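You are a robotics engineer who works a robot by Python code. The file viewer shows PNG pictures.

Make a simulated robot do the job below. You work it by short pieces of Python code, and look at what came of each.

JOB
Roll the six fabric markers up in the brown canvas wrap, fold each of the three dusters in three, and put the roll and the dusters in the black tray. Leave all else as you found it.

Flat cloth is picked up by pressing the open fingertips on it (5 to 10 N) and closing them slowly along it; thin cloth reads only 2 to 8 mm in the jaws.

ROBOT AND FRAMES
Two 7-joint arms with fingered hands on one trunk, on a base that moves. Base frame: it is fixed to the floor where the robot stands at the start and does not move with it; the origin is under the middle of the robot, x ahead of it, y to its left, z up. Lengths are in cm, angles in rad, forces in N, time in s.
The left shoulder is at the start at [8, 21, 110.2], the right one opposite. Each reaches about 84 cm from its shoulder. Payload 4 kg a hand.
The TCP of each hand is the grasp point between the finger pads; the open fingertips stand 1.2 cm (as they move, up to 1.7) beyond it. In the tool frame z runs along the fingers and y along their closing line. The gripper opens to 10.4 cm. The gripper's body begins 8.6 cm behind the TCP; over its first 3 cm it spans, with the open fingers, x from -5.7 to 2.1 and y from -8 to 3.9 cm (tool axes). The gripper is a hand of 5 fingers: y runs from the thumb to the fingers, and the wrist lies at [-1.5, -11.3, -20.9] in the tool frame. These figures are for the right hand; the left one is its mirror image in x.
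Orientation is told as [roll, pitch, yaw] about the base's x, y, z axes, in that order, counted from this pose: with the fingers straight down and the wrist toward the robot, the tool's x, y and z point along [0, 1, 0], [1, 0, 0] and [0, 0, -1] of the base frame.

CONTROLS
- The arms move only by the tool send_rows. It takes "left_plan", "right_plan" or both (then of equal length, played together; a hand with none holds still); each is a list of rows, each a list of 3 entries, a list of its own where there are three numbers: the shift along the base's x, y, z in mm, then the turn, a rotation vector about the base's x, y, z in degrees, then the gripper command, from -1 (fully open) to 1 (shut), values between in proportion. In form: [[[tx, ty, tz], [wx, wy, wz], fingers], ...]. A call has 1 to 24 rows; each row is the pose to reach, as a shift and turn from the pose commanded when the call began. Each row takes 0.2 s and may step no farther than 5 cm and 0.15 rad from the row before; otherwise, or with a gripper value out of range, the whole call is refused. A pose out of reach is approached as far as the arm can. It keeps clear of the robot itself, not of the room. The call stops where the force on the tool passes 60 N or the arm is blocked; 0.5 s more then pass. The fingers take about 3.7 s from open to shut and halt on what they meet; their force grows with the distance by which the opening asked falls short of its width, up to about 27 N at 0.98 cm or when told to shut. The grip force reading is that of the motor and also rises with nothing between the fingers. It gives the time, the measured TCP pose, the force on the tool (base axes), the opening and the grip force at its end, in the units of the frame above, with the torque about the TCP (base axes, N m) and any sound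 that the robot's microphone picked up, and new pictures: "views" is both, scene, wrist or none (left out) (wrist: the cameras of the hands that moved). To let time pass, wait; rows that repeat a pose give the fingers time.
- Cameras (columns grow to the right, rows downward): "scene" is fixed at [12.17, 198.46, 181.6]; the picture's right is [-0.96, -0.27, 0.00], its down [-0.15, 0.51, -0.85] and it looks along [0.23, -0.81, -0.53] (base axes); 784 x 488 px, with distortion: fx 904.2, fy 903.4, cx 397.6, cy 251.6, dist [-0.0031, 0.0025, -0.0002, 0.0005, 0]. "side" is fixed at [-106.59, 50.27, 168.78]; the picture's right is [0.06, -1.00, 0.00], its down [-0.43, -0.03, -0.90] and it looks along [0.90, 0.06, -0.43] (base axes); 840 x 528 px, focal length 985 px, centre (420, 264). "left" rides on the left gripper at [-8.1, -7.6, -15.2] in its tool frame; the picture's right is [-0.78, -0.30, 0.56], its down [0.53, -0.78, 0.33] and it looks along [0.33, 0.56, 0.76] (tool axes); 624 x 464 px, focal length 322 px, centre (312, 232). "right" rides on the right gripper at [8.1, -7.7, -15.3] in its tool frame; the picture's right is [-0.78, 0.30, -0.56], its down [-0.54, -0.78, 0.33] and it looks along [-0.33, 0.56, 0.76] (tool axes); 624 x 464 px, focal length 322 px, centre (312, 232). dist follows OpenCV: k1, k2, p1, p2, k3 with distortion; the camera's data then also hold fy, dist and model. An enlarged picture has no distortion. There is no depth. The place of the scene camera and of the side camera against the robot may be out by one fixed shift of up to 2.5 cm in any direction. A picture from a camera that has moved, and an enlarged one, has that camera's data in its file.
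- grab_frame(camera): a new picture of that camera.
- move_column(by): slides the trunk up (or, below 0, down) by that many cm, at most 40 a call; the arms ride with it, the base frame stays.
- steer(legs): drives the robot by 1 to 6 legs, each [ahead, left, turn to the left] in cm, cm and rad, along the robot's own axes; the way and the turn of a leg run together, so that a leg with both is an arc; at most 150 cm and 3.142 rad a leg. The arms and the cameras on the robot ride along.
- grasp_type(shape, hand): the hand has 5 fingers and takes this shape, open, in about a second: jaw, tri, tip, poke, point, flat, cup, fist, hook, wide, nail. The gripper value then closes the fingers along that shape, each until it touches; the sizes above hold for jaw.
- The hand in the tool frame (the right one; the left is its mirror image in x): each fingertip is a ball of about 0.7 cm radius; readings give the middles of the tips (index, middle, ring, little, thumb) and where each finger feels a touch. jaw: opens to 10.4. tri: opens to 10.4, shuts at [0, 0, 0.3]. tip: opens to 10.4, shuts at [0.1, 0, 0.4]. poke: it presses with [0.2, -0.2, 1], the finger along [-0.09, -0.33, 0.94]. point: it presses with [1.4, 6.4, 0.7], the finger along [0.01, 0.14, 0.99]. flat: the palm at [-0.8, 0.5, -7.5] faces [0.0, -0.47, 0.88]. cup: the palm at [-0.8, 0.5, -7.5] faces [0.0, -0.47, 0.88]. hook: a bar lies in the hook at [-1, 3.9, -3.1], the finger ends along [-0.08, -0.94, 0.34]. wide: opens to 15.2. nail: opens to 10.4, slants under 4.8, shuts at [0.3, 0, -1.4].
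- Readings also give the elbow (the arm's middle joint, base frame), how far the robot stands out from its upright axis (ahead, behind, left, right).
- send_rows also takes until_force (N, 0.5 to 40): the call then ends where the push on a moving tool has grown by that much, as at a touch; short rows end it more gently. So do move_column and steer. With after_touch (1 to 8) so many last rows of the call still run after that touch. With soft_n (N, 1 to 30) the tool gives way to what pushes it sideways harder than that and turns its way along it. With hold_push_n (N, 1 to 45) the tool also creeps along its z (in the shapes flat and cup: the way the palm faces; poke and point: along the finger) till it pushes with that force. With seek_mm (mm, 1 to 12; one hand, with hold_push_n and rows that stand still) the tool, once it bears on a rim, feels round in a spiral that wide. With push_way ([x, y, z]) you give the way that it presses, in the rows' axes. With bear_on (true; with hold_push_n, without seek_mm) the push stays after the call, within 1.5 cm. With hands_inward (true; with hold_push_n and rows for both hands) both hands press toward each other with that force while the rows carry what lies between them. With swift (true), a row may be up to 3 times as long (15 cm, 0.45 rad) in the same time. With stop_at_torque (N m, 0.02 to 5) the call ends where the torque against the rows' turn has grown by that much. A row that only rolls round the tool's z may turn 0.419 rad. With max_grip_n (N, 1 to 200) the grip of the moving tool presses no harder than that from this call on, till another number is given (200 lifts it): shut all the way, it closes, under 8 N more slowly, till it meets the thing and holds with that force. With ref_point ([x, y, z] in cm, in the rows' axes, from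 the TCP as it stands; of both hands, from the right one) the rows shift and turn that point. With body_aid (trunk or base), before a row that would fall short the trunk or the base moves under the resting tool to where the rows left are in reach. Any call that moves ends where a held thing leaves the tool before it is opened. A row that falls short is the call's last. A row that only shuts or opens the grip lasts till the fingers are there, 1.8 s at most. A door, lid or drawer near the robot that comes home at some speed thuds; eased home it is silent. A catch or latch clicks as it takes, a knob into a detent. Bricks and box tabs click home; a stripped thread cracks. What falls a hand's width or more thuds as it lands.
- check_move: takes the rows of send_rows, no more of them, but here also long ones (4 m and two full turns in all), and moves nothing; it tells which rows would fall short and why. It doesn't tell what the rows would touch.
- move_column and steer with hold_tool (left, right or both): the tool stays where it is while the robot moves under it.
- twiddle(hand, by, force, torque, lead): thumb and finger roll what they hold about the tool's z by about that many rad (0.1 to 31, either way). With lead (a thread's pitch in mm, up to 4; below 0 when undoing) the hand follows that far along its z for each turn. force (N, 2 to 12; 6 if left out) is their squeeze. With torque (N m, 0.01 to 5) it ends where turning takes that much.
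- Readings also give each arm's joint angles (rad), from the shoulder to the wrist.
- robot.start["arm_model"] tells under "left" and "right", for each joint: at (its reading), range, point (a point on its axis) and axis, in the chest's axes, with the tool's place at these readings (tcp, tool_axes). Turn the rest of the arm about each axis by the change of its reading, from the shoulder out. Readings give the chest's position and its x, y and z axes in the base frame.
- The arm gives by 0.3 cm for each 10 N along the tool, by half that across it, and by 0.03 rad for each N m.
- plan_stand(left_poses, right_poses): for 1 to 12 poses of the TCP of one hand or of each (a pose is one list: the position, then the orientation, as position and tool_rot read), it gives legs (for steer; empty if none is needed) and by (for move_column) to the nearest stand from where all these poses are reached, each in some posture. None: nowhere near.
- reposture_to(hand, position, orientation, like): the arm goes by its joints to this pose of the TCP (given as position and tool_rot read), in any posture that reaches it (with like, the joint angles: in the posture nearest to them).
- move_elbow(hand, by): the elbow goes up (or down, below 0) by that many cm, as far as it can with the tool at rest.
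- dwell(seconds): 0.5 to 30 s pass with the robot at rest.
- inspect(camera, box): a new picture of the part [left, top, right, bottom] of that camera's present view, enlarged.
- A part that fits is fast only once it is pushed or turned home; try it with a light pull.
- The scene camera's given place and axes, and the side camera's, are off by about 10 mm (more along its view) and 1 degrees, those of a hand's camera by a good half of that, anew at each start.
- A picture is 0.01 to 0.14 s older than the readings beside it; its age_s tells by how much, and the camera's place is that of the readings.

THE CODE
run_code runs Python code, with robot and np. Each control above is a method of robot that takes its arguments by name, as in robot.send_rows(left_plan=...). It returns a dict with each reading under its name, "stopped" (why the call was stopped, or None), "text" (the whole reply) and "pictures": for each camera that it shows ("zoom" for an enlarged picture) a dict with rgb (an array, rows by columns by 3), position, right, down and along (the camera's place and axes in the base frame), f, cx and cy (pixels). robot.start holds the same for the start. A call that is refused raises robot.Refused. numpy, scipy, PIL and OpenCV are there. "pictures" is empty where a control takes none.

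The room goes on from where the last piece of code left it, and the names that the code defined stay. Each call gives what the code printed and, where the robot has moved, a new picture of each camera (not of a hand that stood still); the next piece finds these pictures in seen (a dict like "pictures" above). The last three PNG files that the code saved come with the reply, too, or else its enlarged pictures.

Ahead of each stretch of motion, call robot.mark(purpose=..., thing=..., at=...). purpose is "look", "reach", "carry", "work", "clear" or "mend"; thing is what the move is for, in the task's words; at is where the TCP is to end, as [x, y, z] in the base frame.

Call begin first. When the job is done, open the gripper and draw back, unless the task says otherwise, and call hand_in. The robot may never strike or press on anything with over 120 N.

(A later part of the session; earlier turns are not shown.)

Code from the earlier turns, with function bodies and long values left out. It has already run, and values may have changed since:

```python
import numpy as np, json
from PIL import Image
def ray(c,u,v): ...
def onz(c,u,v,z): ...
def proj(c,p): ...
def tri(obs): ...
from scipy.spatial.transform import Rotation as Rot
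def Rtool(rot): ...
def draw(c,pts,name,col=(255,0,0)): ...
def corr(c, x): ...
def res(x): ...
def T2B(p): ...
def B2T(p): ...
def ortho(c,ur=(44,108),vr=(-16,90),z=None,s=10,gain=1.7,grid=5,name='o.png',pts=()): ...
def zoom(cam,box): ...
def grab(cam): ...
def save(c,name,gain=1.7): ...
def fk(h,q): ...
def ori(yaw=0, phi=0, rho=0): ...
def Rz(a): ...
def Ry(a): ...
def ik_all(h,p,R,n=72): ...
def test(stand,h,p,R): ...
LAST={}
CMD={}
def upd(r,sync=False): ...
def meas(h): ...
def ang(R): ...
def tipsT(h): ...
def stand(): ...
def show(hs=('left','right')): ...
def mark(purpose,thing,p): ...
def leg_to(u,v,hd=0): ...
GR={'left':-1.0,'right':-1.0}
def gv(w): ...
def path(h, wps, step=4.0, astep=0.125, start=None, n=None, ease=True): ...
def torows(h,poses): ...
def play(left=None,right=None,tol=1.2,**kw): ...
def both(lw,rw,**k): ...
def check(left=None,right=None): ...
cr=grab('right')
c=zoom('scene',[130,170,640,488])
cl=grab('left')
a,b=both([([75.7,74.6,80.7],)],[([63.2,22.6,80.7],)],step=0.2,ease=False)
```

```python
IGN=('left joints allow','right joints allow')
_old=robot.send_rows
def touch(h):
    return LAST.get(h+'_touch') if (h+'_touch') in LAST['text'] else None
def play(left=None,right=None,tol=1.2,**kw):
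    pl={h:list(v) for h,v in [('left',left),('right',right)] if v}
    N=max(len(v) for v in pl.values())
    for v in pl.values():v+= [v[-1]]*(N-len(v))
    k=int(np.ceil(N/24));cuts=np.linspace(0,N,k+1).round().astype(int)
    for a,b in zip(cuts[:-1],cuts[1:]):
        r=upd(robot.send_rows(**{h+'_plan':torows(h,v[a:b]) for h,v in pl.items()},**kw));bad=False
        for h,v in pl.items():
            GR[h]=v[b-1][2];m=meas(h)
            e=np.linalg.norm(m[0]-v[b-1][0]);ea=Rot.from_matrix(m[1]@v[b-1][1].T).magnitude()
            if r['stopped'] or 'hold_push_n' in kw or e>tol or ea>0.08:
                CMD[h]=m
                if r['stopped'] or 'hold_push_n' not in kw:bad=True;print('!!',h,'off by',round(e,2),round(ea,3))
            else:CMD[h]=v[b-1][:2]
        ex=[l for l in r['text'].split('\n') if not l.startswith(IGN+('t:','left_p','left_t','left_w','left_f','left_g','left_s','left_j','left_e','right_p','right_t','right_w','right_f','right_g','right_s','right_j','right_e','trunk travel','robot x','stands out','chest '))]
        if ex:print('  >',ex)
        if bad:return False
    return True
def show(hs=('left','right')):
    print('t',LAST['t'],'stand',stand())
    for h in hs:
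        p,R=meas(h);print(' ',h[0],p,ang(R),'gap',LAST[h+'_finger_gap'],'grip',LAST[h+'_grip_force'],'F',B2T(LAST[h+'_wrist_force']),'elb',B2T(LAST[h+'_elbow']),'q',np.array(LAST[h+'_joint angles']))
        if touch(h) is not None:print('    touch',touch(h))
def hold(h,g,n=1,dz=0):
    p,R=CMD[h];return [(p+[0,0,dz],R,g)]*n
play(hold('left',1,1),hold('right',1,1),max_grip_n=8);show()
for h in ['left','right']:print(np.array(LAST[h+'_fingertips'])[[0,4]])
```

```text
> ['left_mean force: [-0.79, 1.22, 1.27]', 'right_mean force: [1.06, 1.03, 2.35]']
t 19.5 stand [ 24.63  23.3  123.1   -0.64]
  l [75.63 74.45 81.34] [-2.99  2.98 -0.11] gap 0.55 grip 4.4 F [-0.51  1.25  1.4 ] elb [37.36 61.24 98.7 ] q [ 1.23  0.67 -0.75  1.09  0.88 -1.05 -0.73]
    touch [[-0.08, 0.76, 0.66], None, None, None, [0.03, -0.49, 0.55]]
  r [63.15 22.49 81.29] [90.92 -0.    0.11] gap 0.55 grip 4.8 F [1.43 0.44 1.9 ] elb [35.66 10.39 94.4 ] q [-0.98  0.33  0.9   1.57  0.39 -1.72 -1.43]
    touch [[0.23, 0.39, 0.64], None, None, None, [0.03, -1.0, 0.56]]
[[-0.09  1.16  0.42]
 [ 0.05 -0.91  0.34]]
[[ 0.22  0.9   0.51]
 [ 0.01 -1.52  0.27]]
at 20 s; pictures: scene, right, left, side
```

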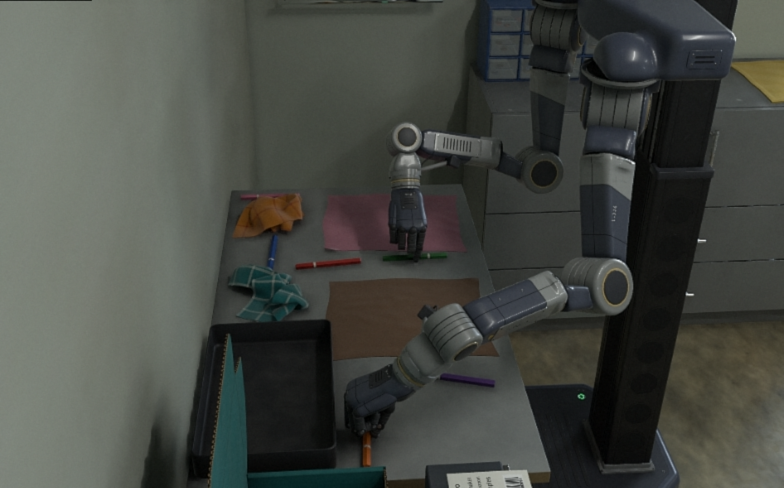

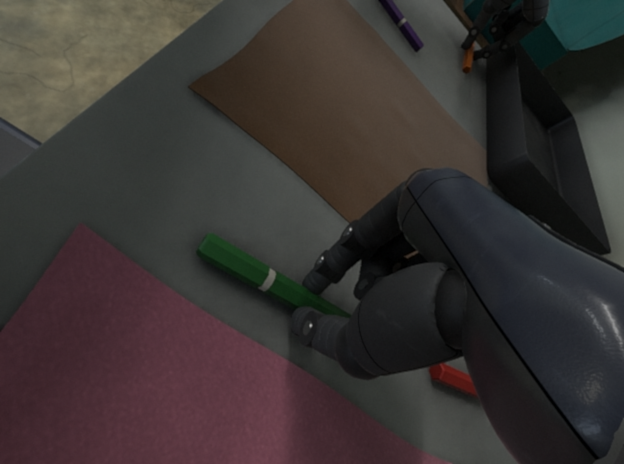

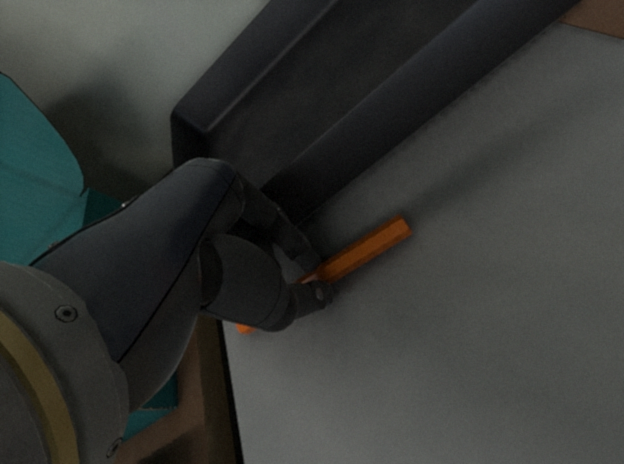

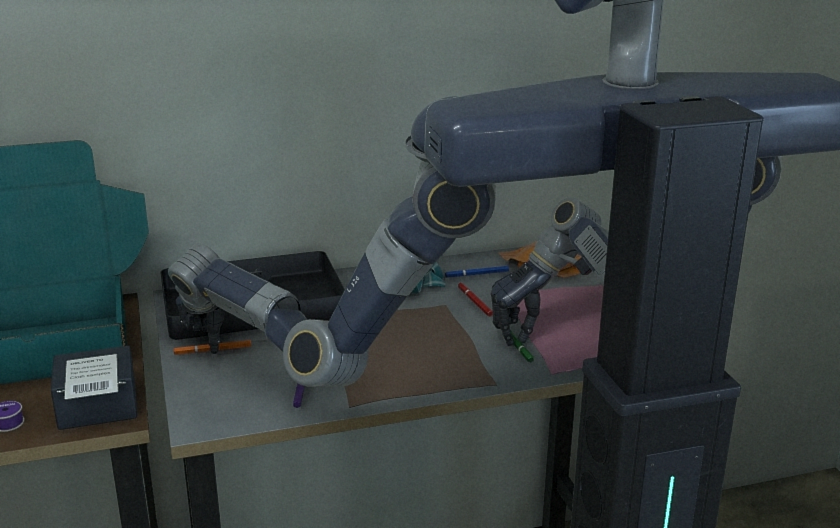

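```python
def orthoT(h,name,z=80.7,half=10,c=None):
    p,R=meas(h);c=grab(h) if c is None else c
    return ortho(c,ur=(p[0]-half,p[0]+half),vr=(p[1]-half,p[1]+half),z=z,s=300/half,name=name,grid=2,pts=tipsT(h)[[0,4]])
orthoT('right','a.png')
mark('carry','green fabric marker',[59.8,42.5,84])
b=path('right',[([63.2,22.6,84],),([61.5,32,88],ori(45)),([59.8,42.5,84.5],ori(-3))])
a=path('left',[([75.4,74.3,84],),([68,72,89],ori(0))],step=2.5)
check(a,b)
play(a,b);show()
for h in ['left','right']:print(np.array(LAST[h+'_fingertips'])[[0,4]])
orthoT('right','b.png',z=meas('right')[0][2]-0.6);orthoT('left','c.png',z=meas('left')[0][2]-0.6)
```

```text
check 15 : every row is in reach
left fingertips at the last pose, as now bent (base frame): [[40.6, 91.2, 88.5], [38.8, 91.6, 94.1], [37.9, 93.0, 94.9], [37.4, 94.0, 95.4], [38.5, 90.5, 88.5]]
right fingertips at the last pose, as now bent (base frame): [[42.4, 60.7, 83.9], [41.6, 59.3, 89.7], [41.9, 57.7, 90.5], [42.2, 56.5, 91.1], [40.3, 59.8, 84.1]]
!! left off by 0.16 0.003
!! right off by 0.59 0.039
  > ['stopped in row 15 (right hand): the held thing left the tool; the commanded pose is now the measured one']
t 22.8 stand [ 24.63  23.3  123.1   -0.64]
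  l [67.99 72.1  88.88] [-0.06 -0.    0.17] gap 0.39 grip 5.2 F [ 1.28  0.6  -1.4 ] elb [33.48 59.03 96.9 ] q [ 1.43  0.56 -0.75  1.56  0.74 -1.41 -0.55]
    touch [[-0.06, 0.61, 0.81], None, None, None, [0.0, -0.23, 0.66]]
  r [59.84 41.98 84.77] [-0.81 -0.11 -0.29] gap 0.02 grip 7.4 F [ 0.58 -2.23  0.7 ] elb [30.32 17.96 97.4 ] q [-1.61  0.6   0.68  1.32 -0.89 -1.4   0.92]
[[-0.04  1.08  0.42]
 [ 0.   -0.81  0.26]]
[[ 0.31  0.05  0.33]
 [ 0.14 -0.87  0.23]]
at 23 s; pictures: scene, right, left, side, a.png, b.png, c.png
```

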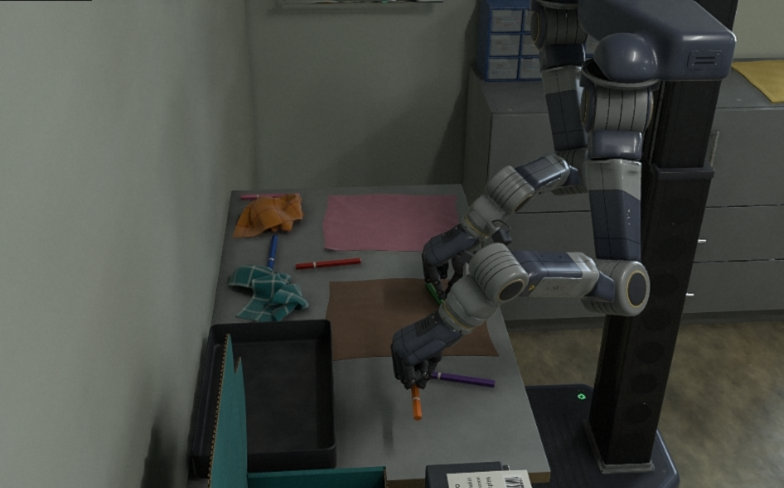

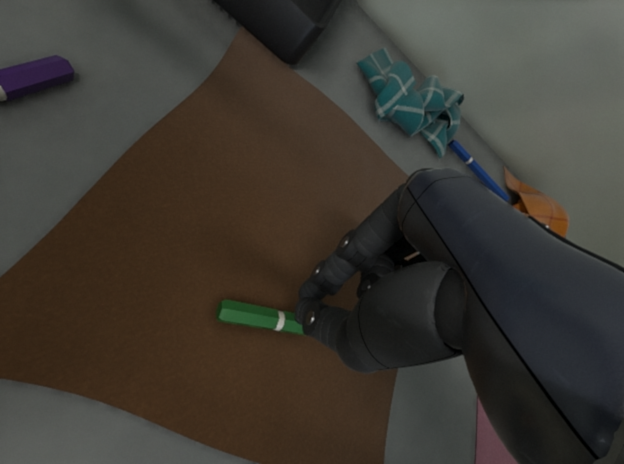

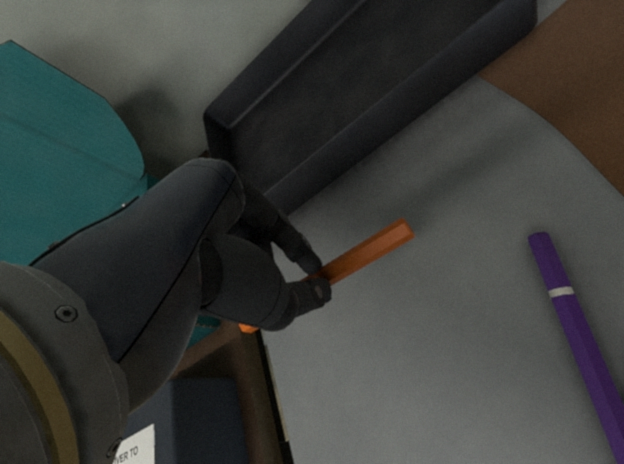

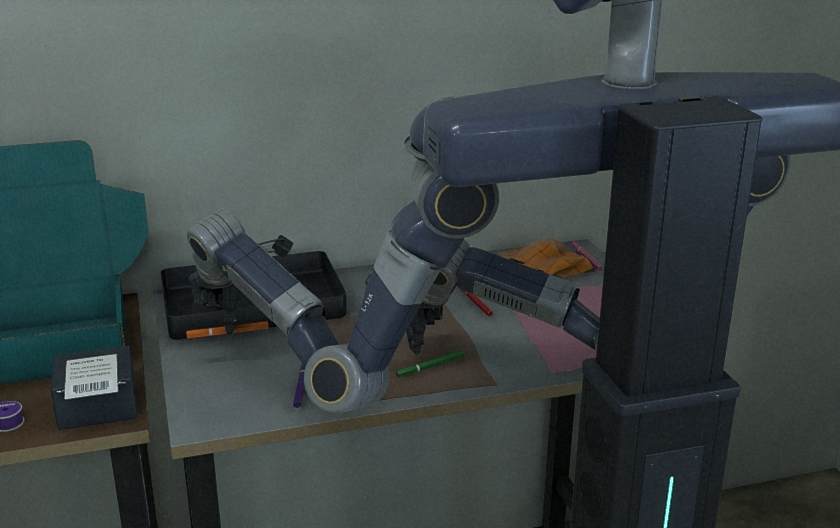

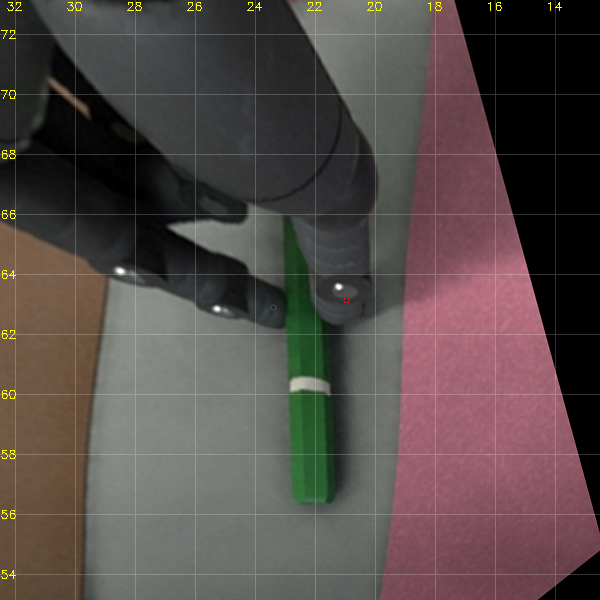

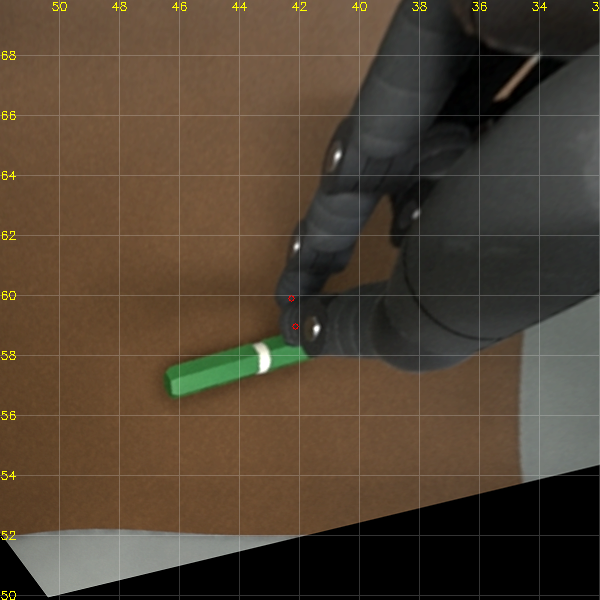

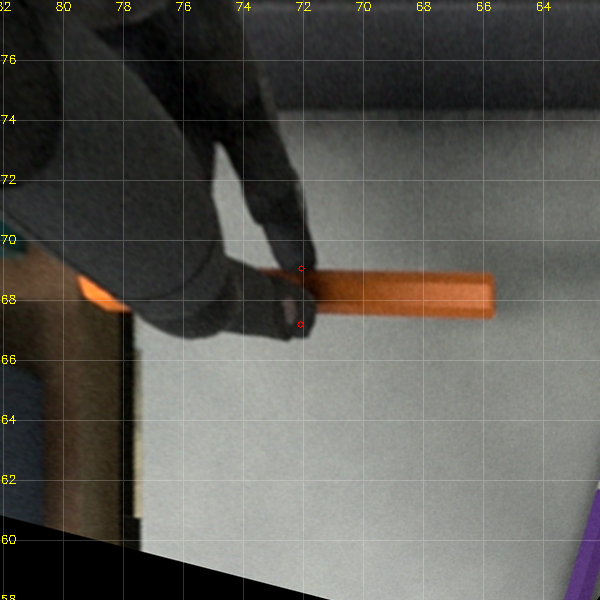

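```python
c=zoom('side',[330,300,510,413]);ortho(c,ur=(48,72),vr=(26,58),z=80.85,s=20,name='a.png',grid=2)
c=grab('right');ortho(c,ur=(48,72),vr=(26,58),z=80.85,s=20,name='b.png',grid=2)
c=zoom('left',[260,200,440,334]);save(c,'c.png',2.2)
print(LAST['text'])
```

```text
t: 22.8
left_position: [39.41, 90.93, 88.88]
left_tool_rot: [0.003, 0.0, 0.346]
left_wrist_force: [1.0, 1.0, -1.4]
left_wrist_torque: [0.15, 0.17, -0.02]
left_finger_gap: 0.39
left_grip_force: 5.2
left_shape: tip
left_fingertips: [[-0.04, 1.08, 0.42], [0.81, -0.34, -5.43], [2.47, -0.59, -6.1], [3.76, -0.7, -6.65], [0.0, -0.81, 0.26]]
left_touch: [[-0.06, 0.61, 0.81], -, -, -, [0.0, -0.23, 0.66]]
left_joint angles: [1.429, 0.557, -0.754, 1.564, 0.744, -1.405, -0.548]
left_elbow: [11.4, 66.9, 96.9]
right_position: [41.99, 59.83, 84.77]
right_tool_rot: [-0.005, 0.002, 0.333]
right_wrist_force: [1.3, -1.9, 0.7]
right_wrist_torque: [0.31, 0.01, 0.26]
right_finger_gap: 0.02
right_grip_force: 7.4
right_shape: tip
right_fingertips: [[0.31, 0.05, 0.33], [-0.85, -0.33, -5.69], [-2.52, -0.51, -6.27], [-3.67, -0.61, -6.95], [0.14, -0.87, 0.23]]
right_joint angles: [-1.613, 0.597, 0.682, 1.321, -0.888, -1.398, 0.923]
right_elbow: [22.4, 27.2, 97.4]
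left joints allow a turn about the tool's z of: [2.618, -2.094]
right joints allow a turn about the tool's z of: [1.571, -3.142]
trunk travel left (down, up): [-60.6, 23.4]
robot x, y, heading: [15.23, 30.29, 0.336]
stands out: [47.0, 27.0, 55.0, 28.0]
chest position: [14.95, 30.67, 123.1]
chest axes: [[0.9444, 0.3287, -0.0015], [-0.3287, 0.9444, -0.0025], [0.0006, 0.0028, 1.0]]
stopped in row 15 (right hand): the held thing left the tool; the commanded pose is now the measured one
at 23 s; pictures: a.png, b.png, c.png
```

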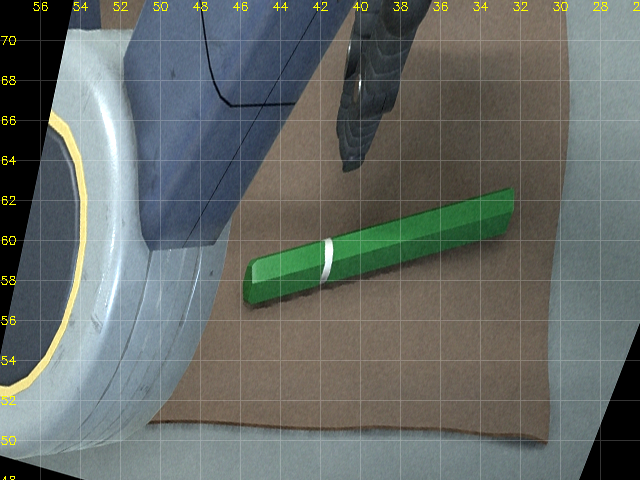

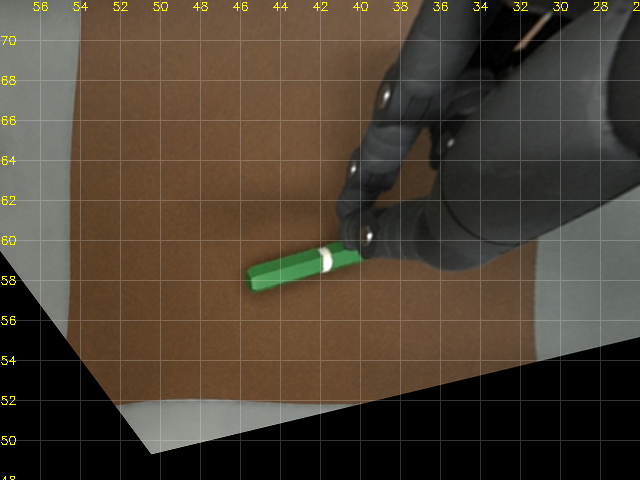

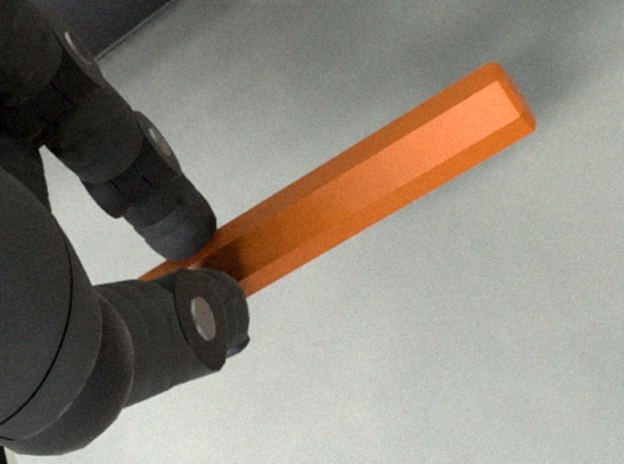

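```python
mark('mend','orange fabric marker',[68,72,81.9])
R=CMD['left'][1]
play([(np.array([68,72,z]),R,1) for z in (85,82.6,81.9)],max_grip_n=3);show(['left'])
play(path('left',[(None,None,gv(3))]));
play(path('left',[([68,72,85],)]),path('right',[([59.7,39,86],ori(14))]))
for h in ['left','right']:
    r=upd(robot.grasp_type(shape='nail',hand=h));GR[h]=-1;print(r[h+'_fingertips'],r[h+'_finger_gap'])
show()
orthoT('right','a.png',z=80.85);orthoT('left','b.png')
```

```text
!! left off by 1.82 0.002
  > ['stopped in row 2 (left hand): the held thing left the tool; the commanded pose is now the measured one']
t 23.5 stand [ 24.63  23.3  123.1   -0.64]
  l [67.98 71.95 83.72] [-0.18 -0.    0.11] gap 0.0 grip 2.4 F [-0.99  2.27  0.8 ] elb [32.98 56.77 95.7 ] q [ 1.44  0.47 -0.76  1.48  0.71 -1.29 -0.65]
  > ['left_mean force: [-1.03, 1.7, 0.86]', 'right_mean force: [0.31, -0.74, 1.41]']
[[0.04, 5.79, 0.16], [0.77, -0.35, -4.84], [2.49, -0.7, -5.62], [3.71, -0.85, -6.26], [0.02, -5.89, 0.18]] 9.2
[[-0.03, 5.49, 0.42], [-0.95, -0.39, -4.69], [-2.53, -0.7, -5.6], [-3.6, -0.88, -6.26], [0.0, -5.89, 0.24]] 10.01
t 27.6 stand [ 24.63  23.3  123.06  -0.64]
  l [67.97 71.99 85.01] [-0.06 -0.    0.17] gap 9.15 grip 0.0 F [ 0.38  1.35 -1.4 ] elb [33.15 57.24 95.9 ] q [ 1.43  0.49 -0.76  1.5   0.71 -1.32 -0.62]
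  r [59.68 38.91 86.07] [13.92 -0.11 -0.11] gap 10.01 grip 0.0 F [0.84 0.86 0.3 ] elb [30.96 13.58 95.2 ] q [-1.57  0.43  0.63  1.57 -0.64 -1.38  0.61]
at 28 s; pictures: scene, right, left, side, a.png, b.png
```

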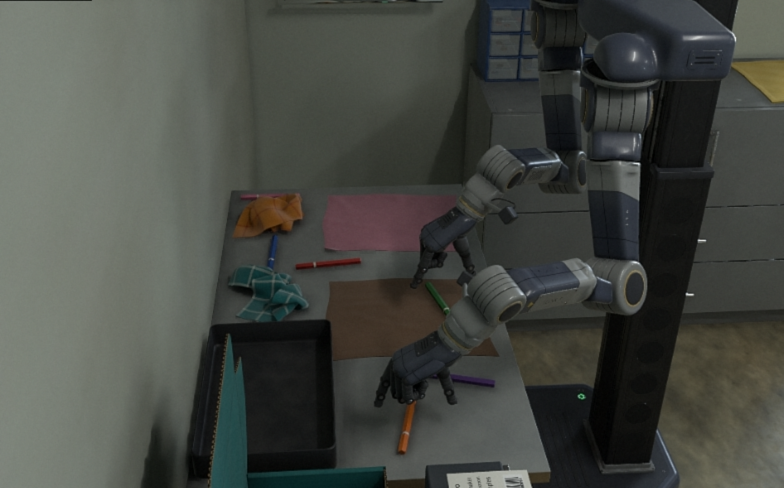

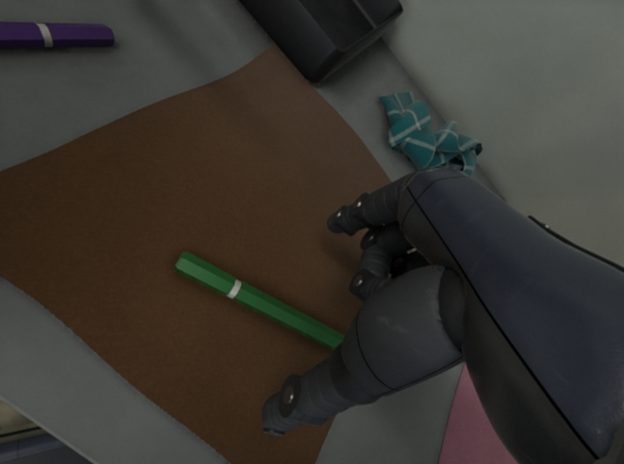

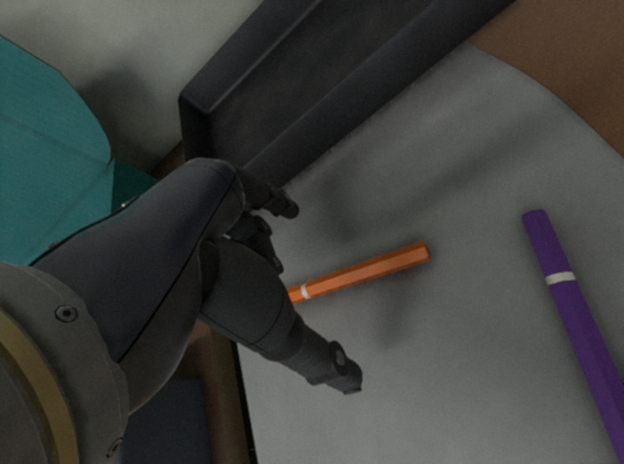

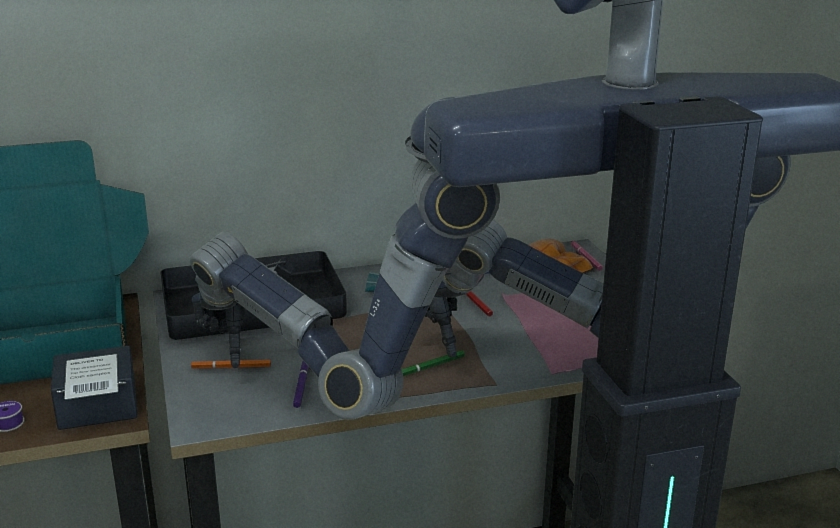

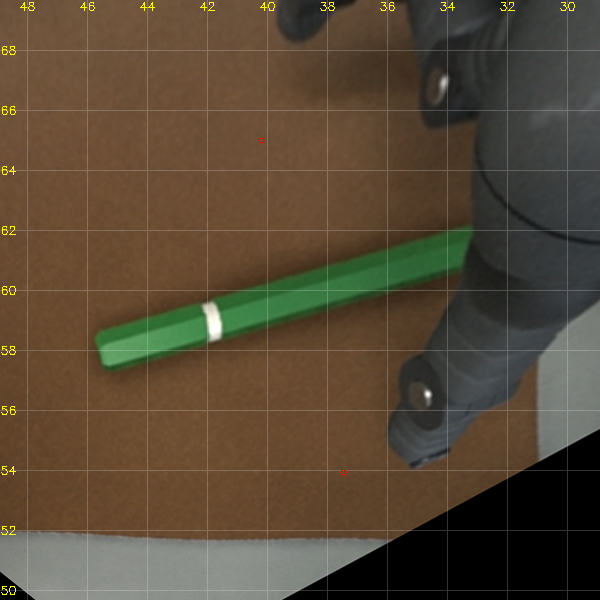

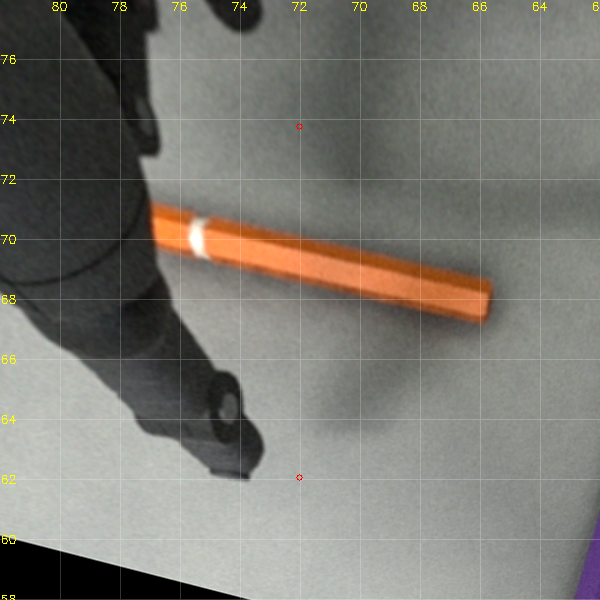

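```python
mark('mend','orange and green fabric markers',[59.7,39,80.5])
a,b=both([([69.3,72.3,83.5],ori(-12.2),gv(3.2)),([69.3,72.3,82.3],None,gv(2.7))],[([59.7,39.05,83.7],ori(14.5),gv(3.2)),([59.7,39.05,82.5],None,gv(2.7))],step=0.35,ease=False)
print(len(a));play(a,b,max_grip_n=6);show()
for h in ['left','right']:print(np.array(LAST[h+'_fingertips'])[[0,4]],tipsT(h)[[0,4]])
c=zoom('scene',[360,350,480,425]);save(c,'a.png',2)
c=zoom('scene',[390,240,510,315]);save(c,'b.png',2)
```

```text
11
t 30.5 stand [ 24.63  23.3  123.06  -0.64]
  l [69.26 72.24 82.32] [-11.87   0.23  -0.11] gap 2.78 grip 0.2 F [-0.24  3.17  1.  ] elb [34.24 59.08 96.9 ] q [ 1.38  0.56 -0.75  1.31  0.87 -1.29 -0.88]
  r [59.67 38.95 82.55] [14.43 -0.11 -0.17] gap 2.69 grip 0.1 F [-0.26  1.05  1.2 ] elb [30.96 12.09 94.6 ] q [-1.57  0.38  0.63  1.5  -0.62 -1.29  0.67]
[[-0.25  1.98 -1.37]
 [-0.18 -2.26 -1.5 ]] [[71.15 71.59 83.7 ]
 [67.01 72.53 83.81]]
[[ 0.2   2.   -1.36]
 [ 0.21 -2.18 -1.49]] [[61.56 39.64 83.91]
 [57.5  38.61 84.04]]
at 30 s; pictures: scene, right, left, side, a.png, b.png
```

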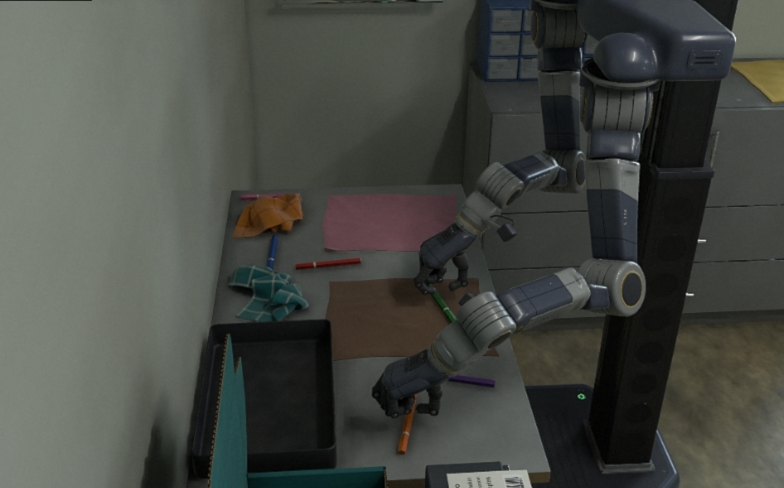

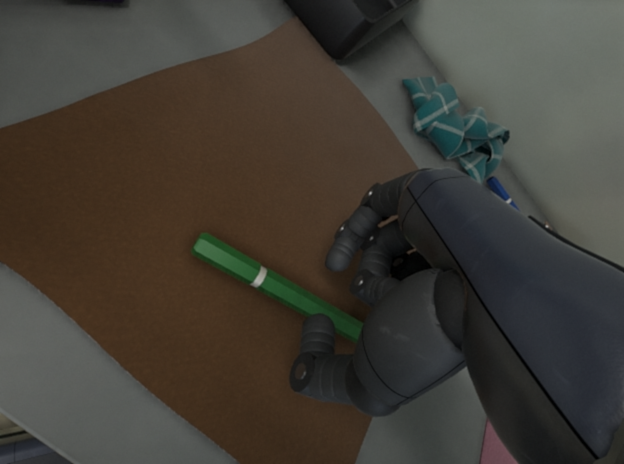

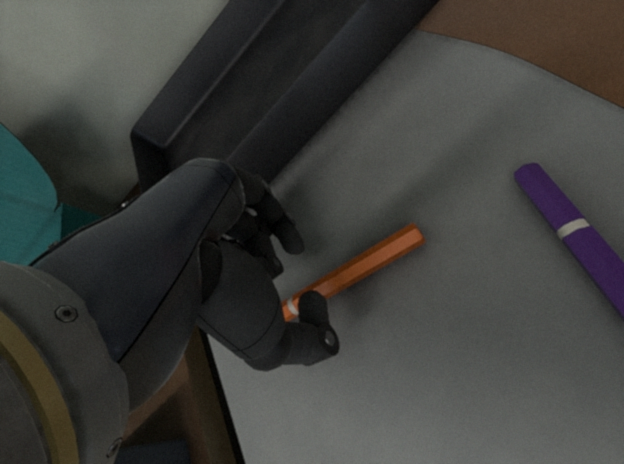

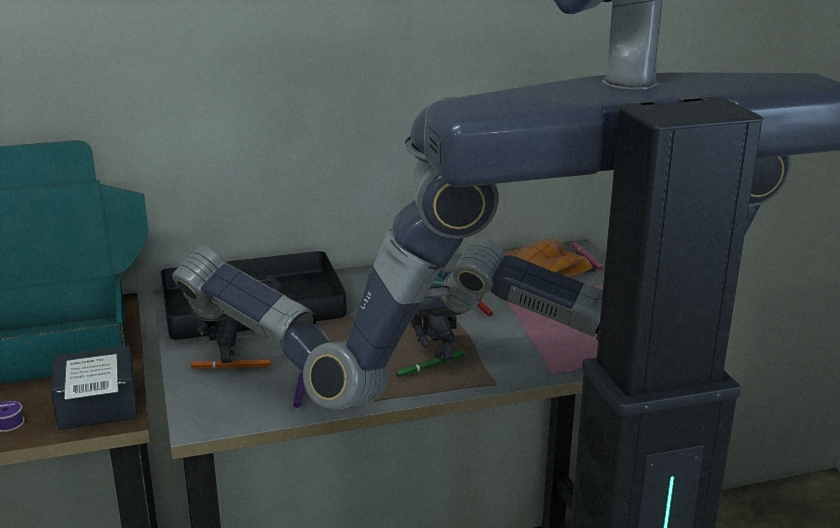

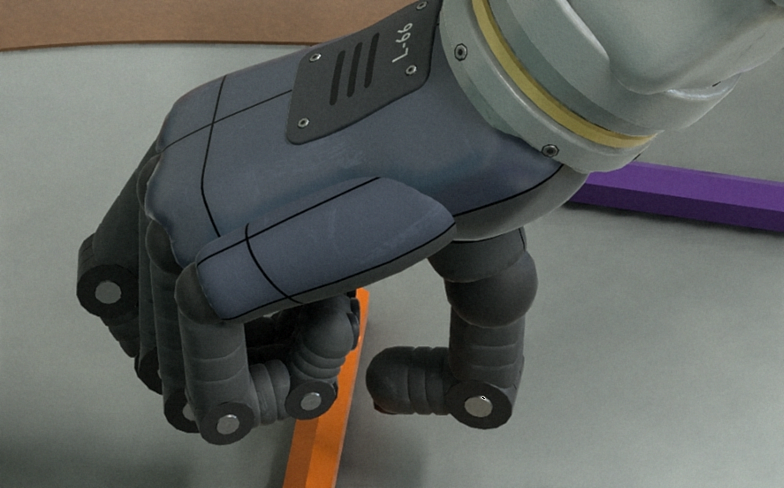

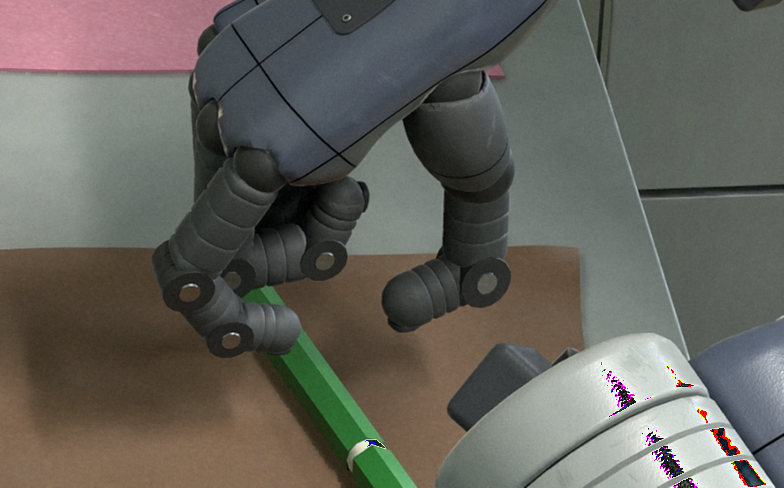

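```python
def save(c,name,gain=1.7):Image.fromarray(np.clip(c['rgb']*float(gain),0,255).astype(np.uint8)).save(name)
mark('mend','orange and green fabric markers',[69.4,72.3,79.4])
a=[(np.array([69.4,72.3,z]),CMD['left'][1],gv(2.7)) for z in (81.4,80.6,80.1,79.8,79.6,79.4,79.2,79.0,78.8)]
b=[(np.array([59.8,39.0,z]),CMD['right'][1],gv(2.7)) for z in (81.6,80.9,80.4,80.2,80.1,80,80,80,80)]
play(a,b,until_force=5);show()
for h in ['left','right']:print(np.array(LAST[h+'_fingertips'])[[0,4]],tipsT(h)[[0,4]])
c=zoom('scene',[360,370,480,445]);save(c,'a.png',2)
c=zoom('scene',[390,250,510,325]);save(c,'b.png',2)
```

```text
!! left off by 0.5 0.008
!! right off by 0.18 0.004
  > ["stopped in row 9 (left hand): the force on the tool changed by as much as was asked; the commanded pose now lies on the row's line, as far along as the tool got"]
t 33.2 stand [ 24.63  23.3  123.06  -0.64]
  l [69.34 72.25 79.29] [-11.87   0.29  -0.11] gap 2.74 grip 0.0 F [ 0.31 -0.32  1.8 ] elb [34.28 58.32 96.5 ] q [ 1.36  0.53 -0.75  1.23  0.87 -1.22 -0.94]
    touch [[-0.66, 1.68, -0.71], None, None, None, [-0.21, -2.21, -0.65]]
  r [59.87 38.85 80.08] [14.43 -0.11 -0.17] gap 2.62 grip 0.1 F [ 0.15 -0.48  1.1 ] elb [31.04 11.42 94.4 ] q [-1.56  0.36  0.62  1.44 -0.62 -1.23  0.71]
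[[-0.16  2.06 -1.41]
 [-0.18 -2.26 -1.5 ]] [[71.32 71.67 80.71]
 [67.09 72.54 80.78]]
[[ 0.16  2.12 -1.43]
 [ 0.21 -2.06 -1.47]] [[61.88 39.54 81.51]
 [57.82 38.55 81.55]]
at 33 s; pictures: scene, right, left, side, a.png, b.png
```

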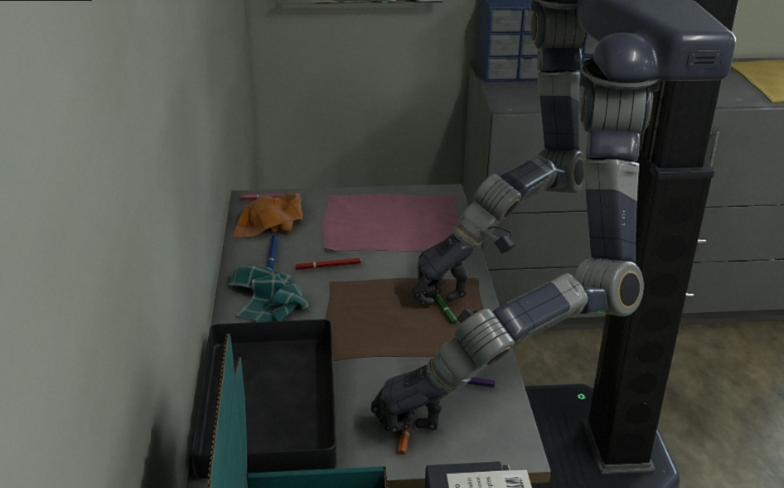

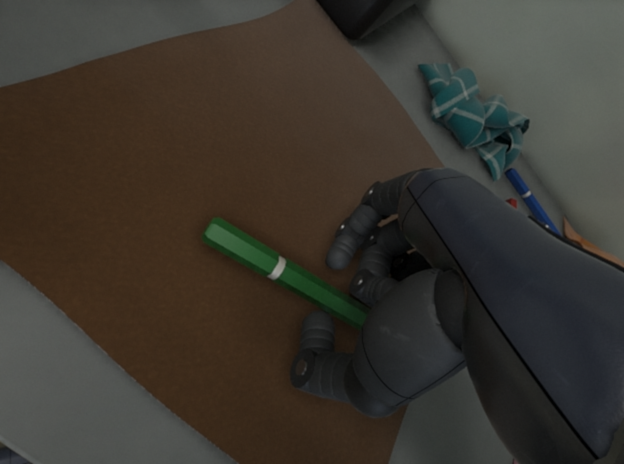

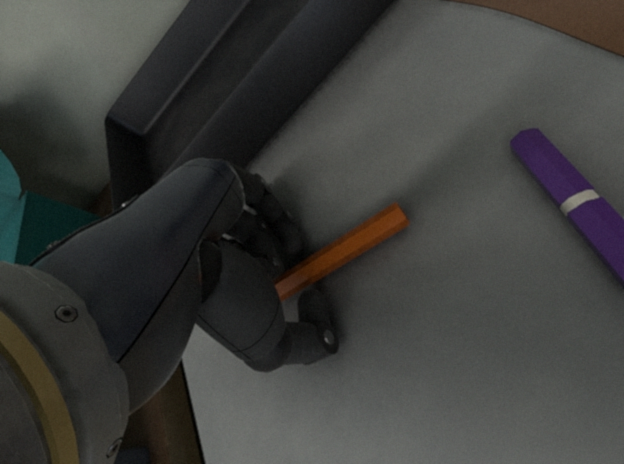

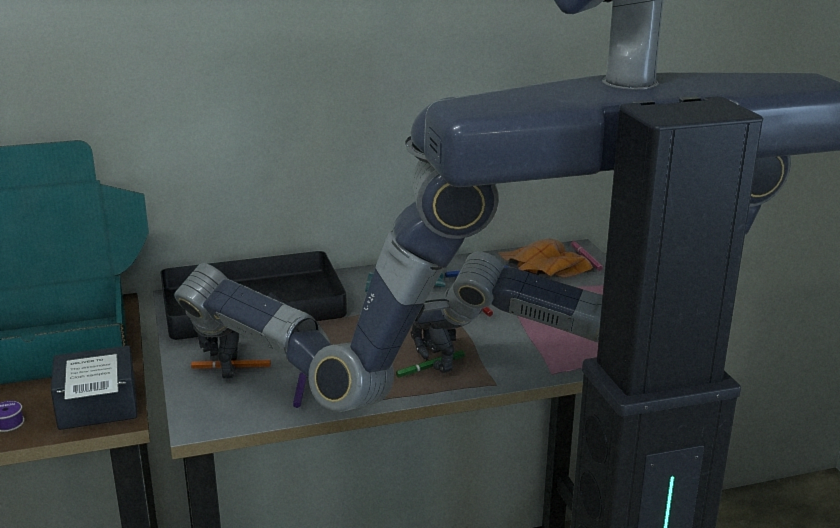

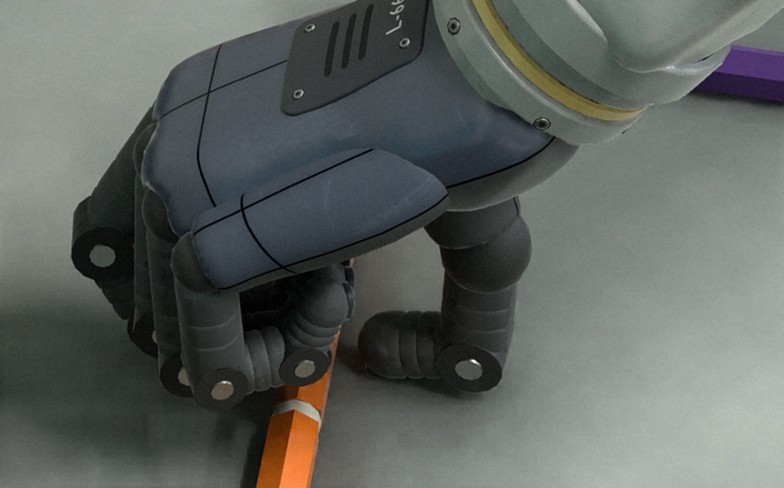

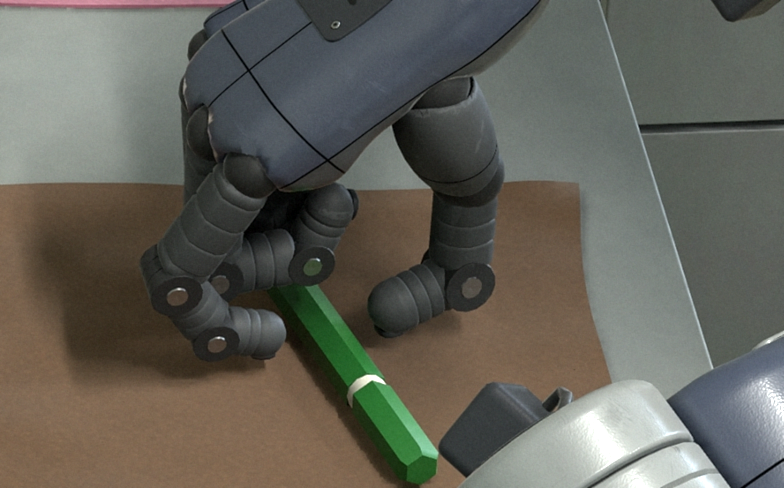

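```python
p,R=CMD['right']
pl,Rl=CMD['left'];pl=np.array([pl[0],pl[1],79.25])
play([(pl,Rl,gv(2.7))]*2+[(pl,Rl,1)]*2,[(np.array([59.8,39,79.6]),R,gv(2.7))]*2+[(np.array([59.8,39,79.6]),R,1)]*2,max_grip_n=5);show()
for h in ['left','right']:print(np.array(LAST[h+'_fingertips'])[[0,4]],tipsT(h)[[0,4]])
c=zoom('left',[240,200,440,350]);save(c,'a.png',2.5)
c=zoom('scene',[390,250,510,325]);save(c,'b.png',2)
```

```text
> ['left_mean force: [0.44, 0.77, 1.41]', 'right_mean force: [0.9, -0.36, 2.79]']
t 35.4 stand [ 24.63  23.3  123.06  -0.64]
  l [69.34 72.24 79.29] [-11.87   0.29  -0.11] gap 0.92 grip 5.0 F [0.27 0.75 0.9 ] elb [34.28 58.32 96.5 ] q [ 1.36  0.53 -0.75  1.23  0.87 -1.22 -0.94]
    touch [[-0.4, 0.67, -1.2], None, None, None, [-0.28, -0.8, -1.34]]
  r [59.7  39.02 79.64] [14.49 -0.11 -0.11] gap 0.78 grip 5.5 F [ 0.18 -0.38  3.9 ] elb [31.1 11.3 94.4] q [-1.56  0.36  0.62  1.42 -0.62 -1.22  0.72]
    touch [[0.28, 0.5, -1.11], None, None, None, [0.26, -0.79, -1.23]]
[[-0.3   0.96 -1.31]
 [-0.19 -1.47 -1.5 ]] [[70.21 71.75 80.61]
 [67.86 72.36 80.78]]
[[ 0.39  0.92 -1.33]
 [ 0.26 -1.25 -1.54]] [[60.5  39.63 80.97]
 [58.43 38.96 81.18]]
at 35 s; pictures: scene, right, left, side, a.png, b.png
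```

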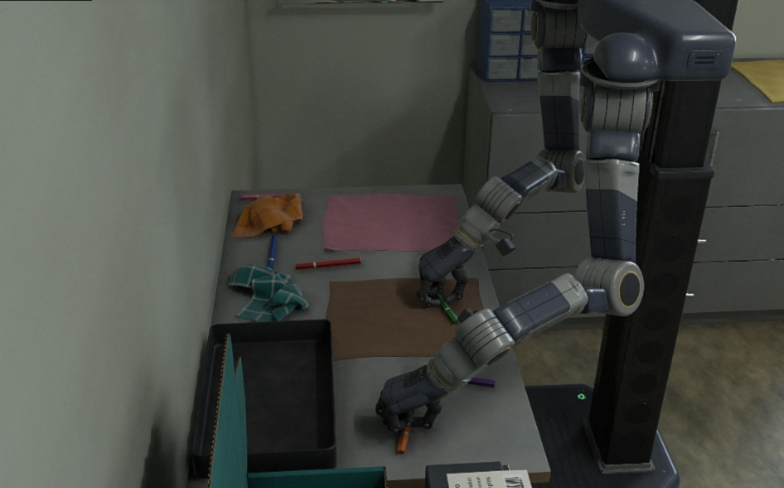

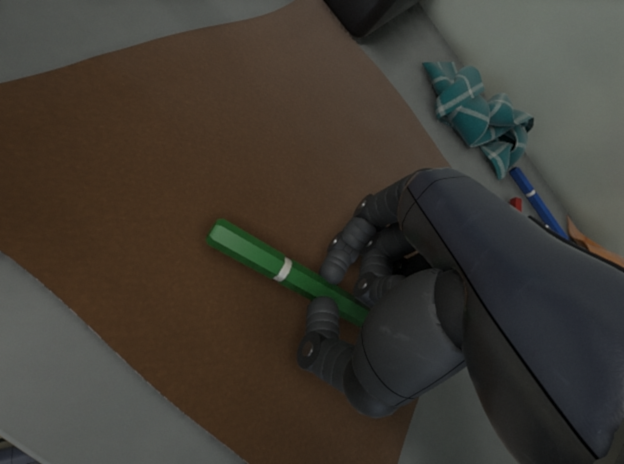

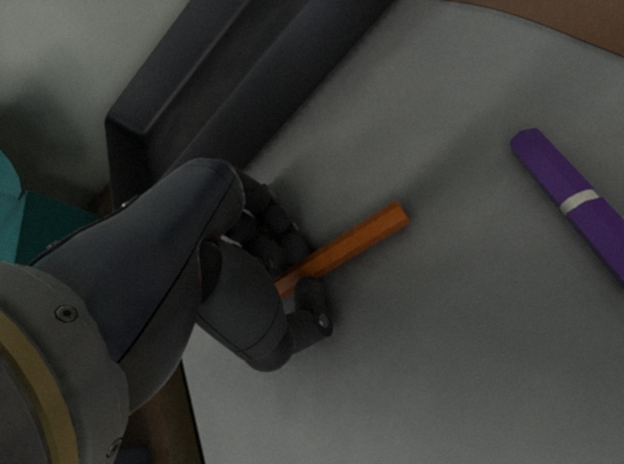

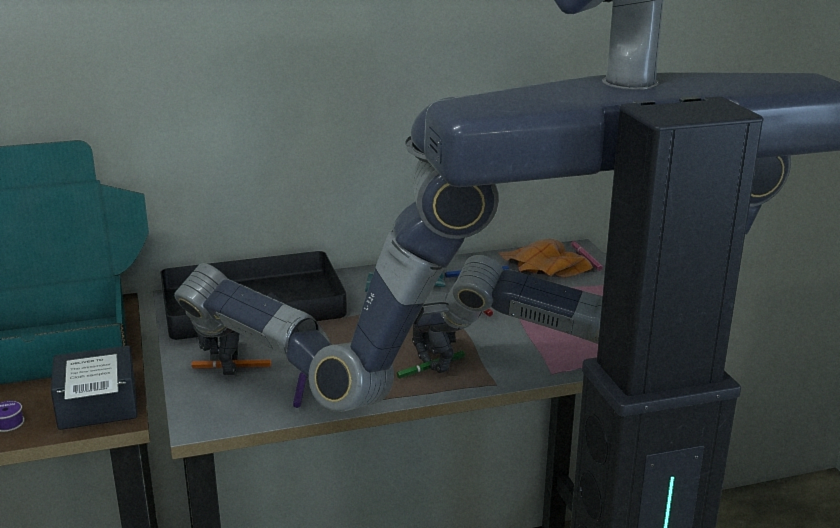

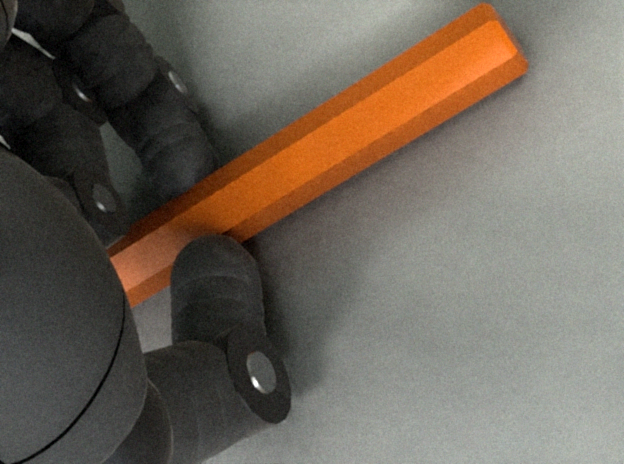

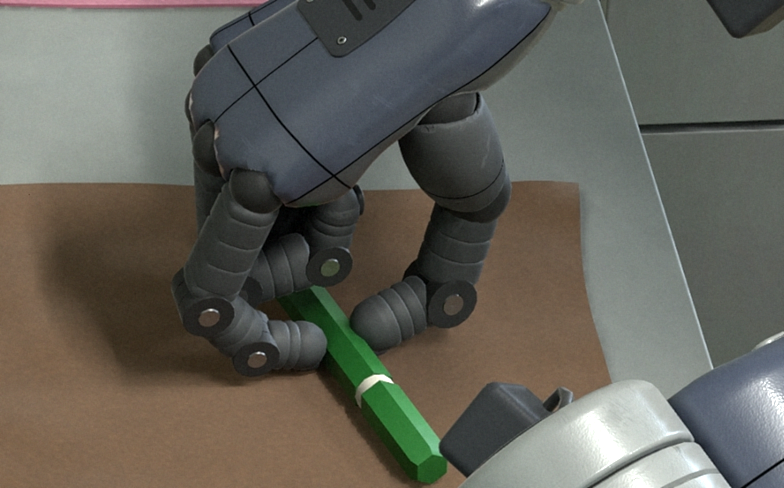

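```python
mark('mend','green fabric marker',[59.85,42.5,79.7])
b=path('right',[([59.8,39.2,80.4],),([59.85,42.3,80.5],ori(0.5)),([59.85,42.5,79.7],ori(0))],step=1.0)
ok=play(right=b);show(['right'])
if ok:
    play(right=hold('right',gv(2.8)))
    mark('carry','orange fabric marker',[61.4,42.5,83])
    b=path('right',[([59.85,42.5,82.5],),([66,33,88],ori(35)),([78,24,87],ori(88)),([81.1,23.9,83],ori(96))])
    a=path('left',[([69.3,72.2,80.2],),([69,71.5,82],),([65,58,85],ori(-4)),([61.5,43.5,83.5],ori(0))],step=2.0,n=len(b))
    check(a,b)
    print(len(a),len(b),[round(np.linalg.norm(x[0]-y[0]),1) for x,y in zip(a,b)])
```

```text
t 37.0 stand [ 24.63  23.3  123.06  -0.64]
  r [59.78 42.48 79.74] [-0.18 -0.11  0.  ] gap 0.71 grip 4.9 F [ 0.99 -0.78  1.4 ] elb [31.35 16.41 96.5 ] q [-1.55  0.54  0.6   1.19 -0.84 -1.3   1.04]
    touch [[0.2, 0.55, -1.01], None, None, None, [0.31, -0.71, -1.19]]
  > ['left_mean force: [-0.13, 0.73, 1.17]', 'right_mean force: [1.07, -0.49, 1.12]']
check 16 : every row is in reach
left fingertips at the last pose, as now bent (base frame): [[44.1, 61.9, 84.8], [42.5, 62.6, 89.1], [41.8, 64.1, 89.8], [41.3, 65.2, 90.3], [41.8, 61.1, 84.9]]
right fingertips at the last pose, as now bent (base frame): [[66.9, 51.8, 84.3], [69.0, 50.2, 87.8], [70.7, 50.4, 88.7], [71.8, 51.0, 89.4], [68.8, 48.0, 84.5]]
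16 16 [np.float64(31.2), np.float64(30.6), np.float64(30.0), np.float64(29.9), np.float64(30.1), np.float64(30.0), np.float64(29.4), np.float64(29.0), np.float64(28.7), np.float64(28.5), np.float64(28.3), np.float64(28.1), np.float64(27.8), np.float64(27.6), np.float64(27.6), np.float64(27.7)]
at 38 s; pictures: scene, right, side
```

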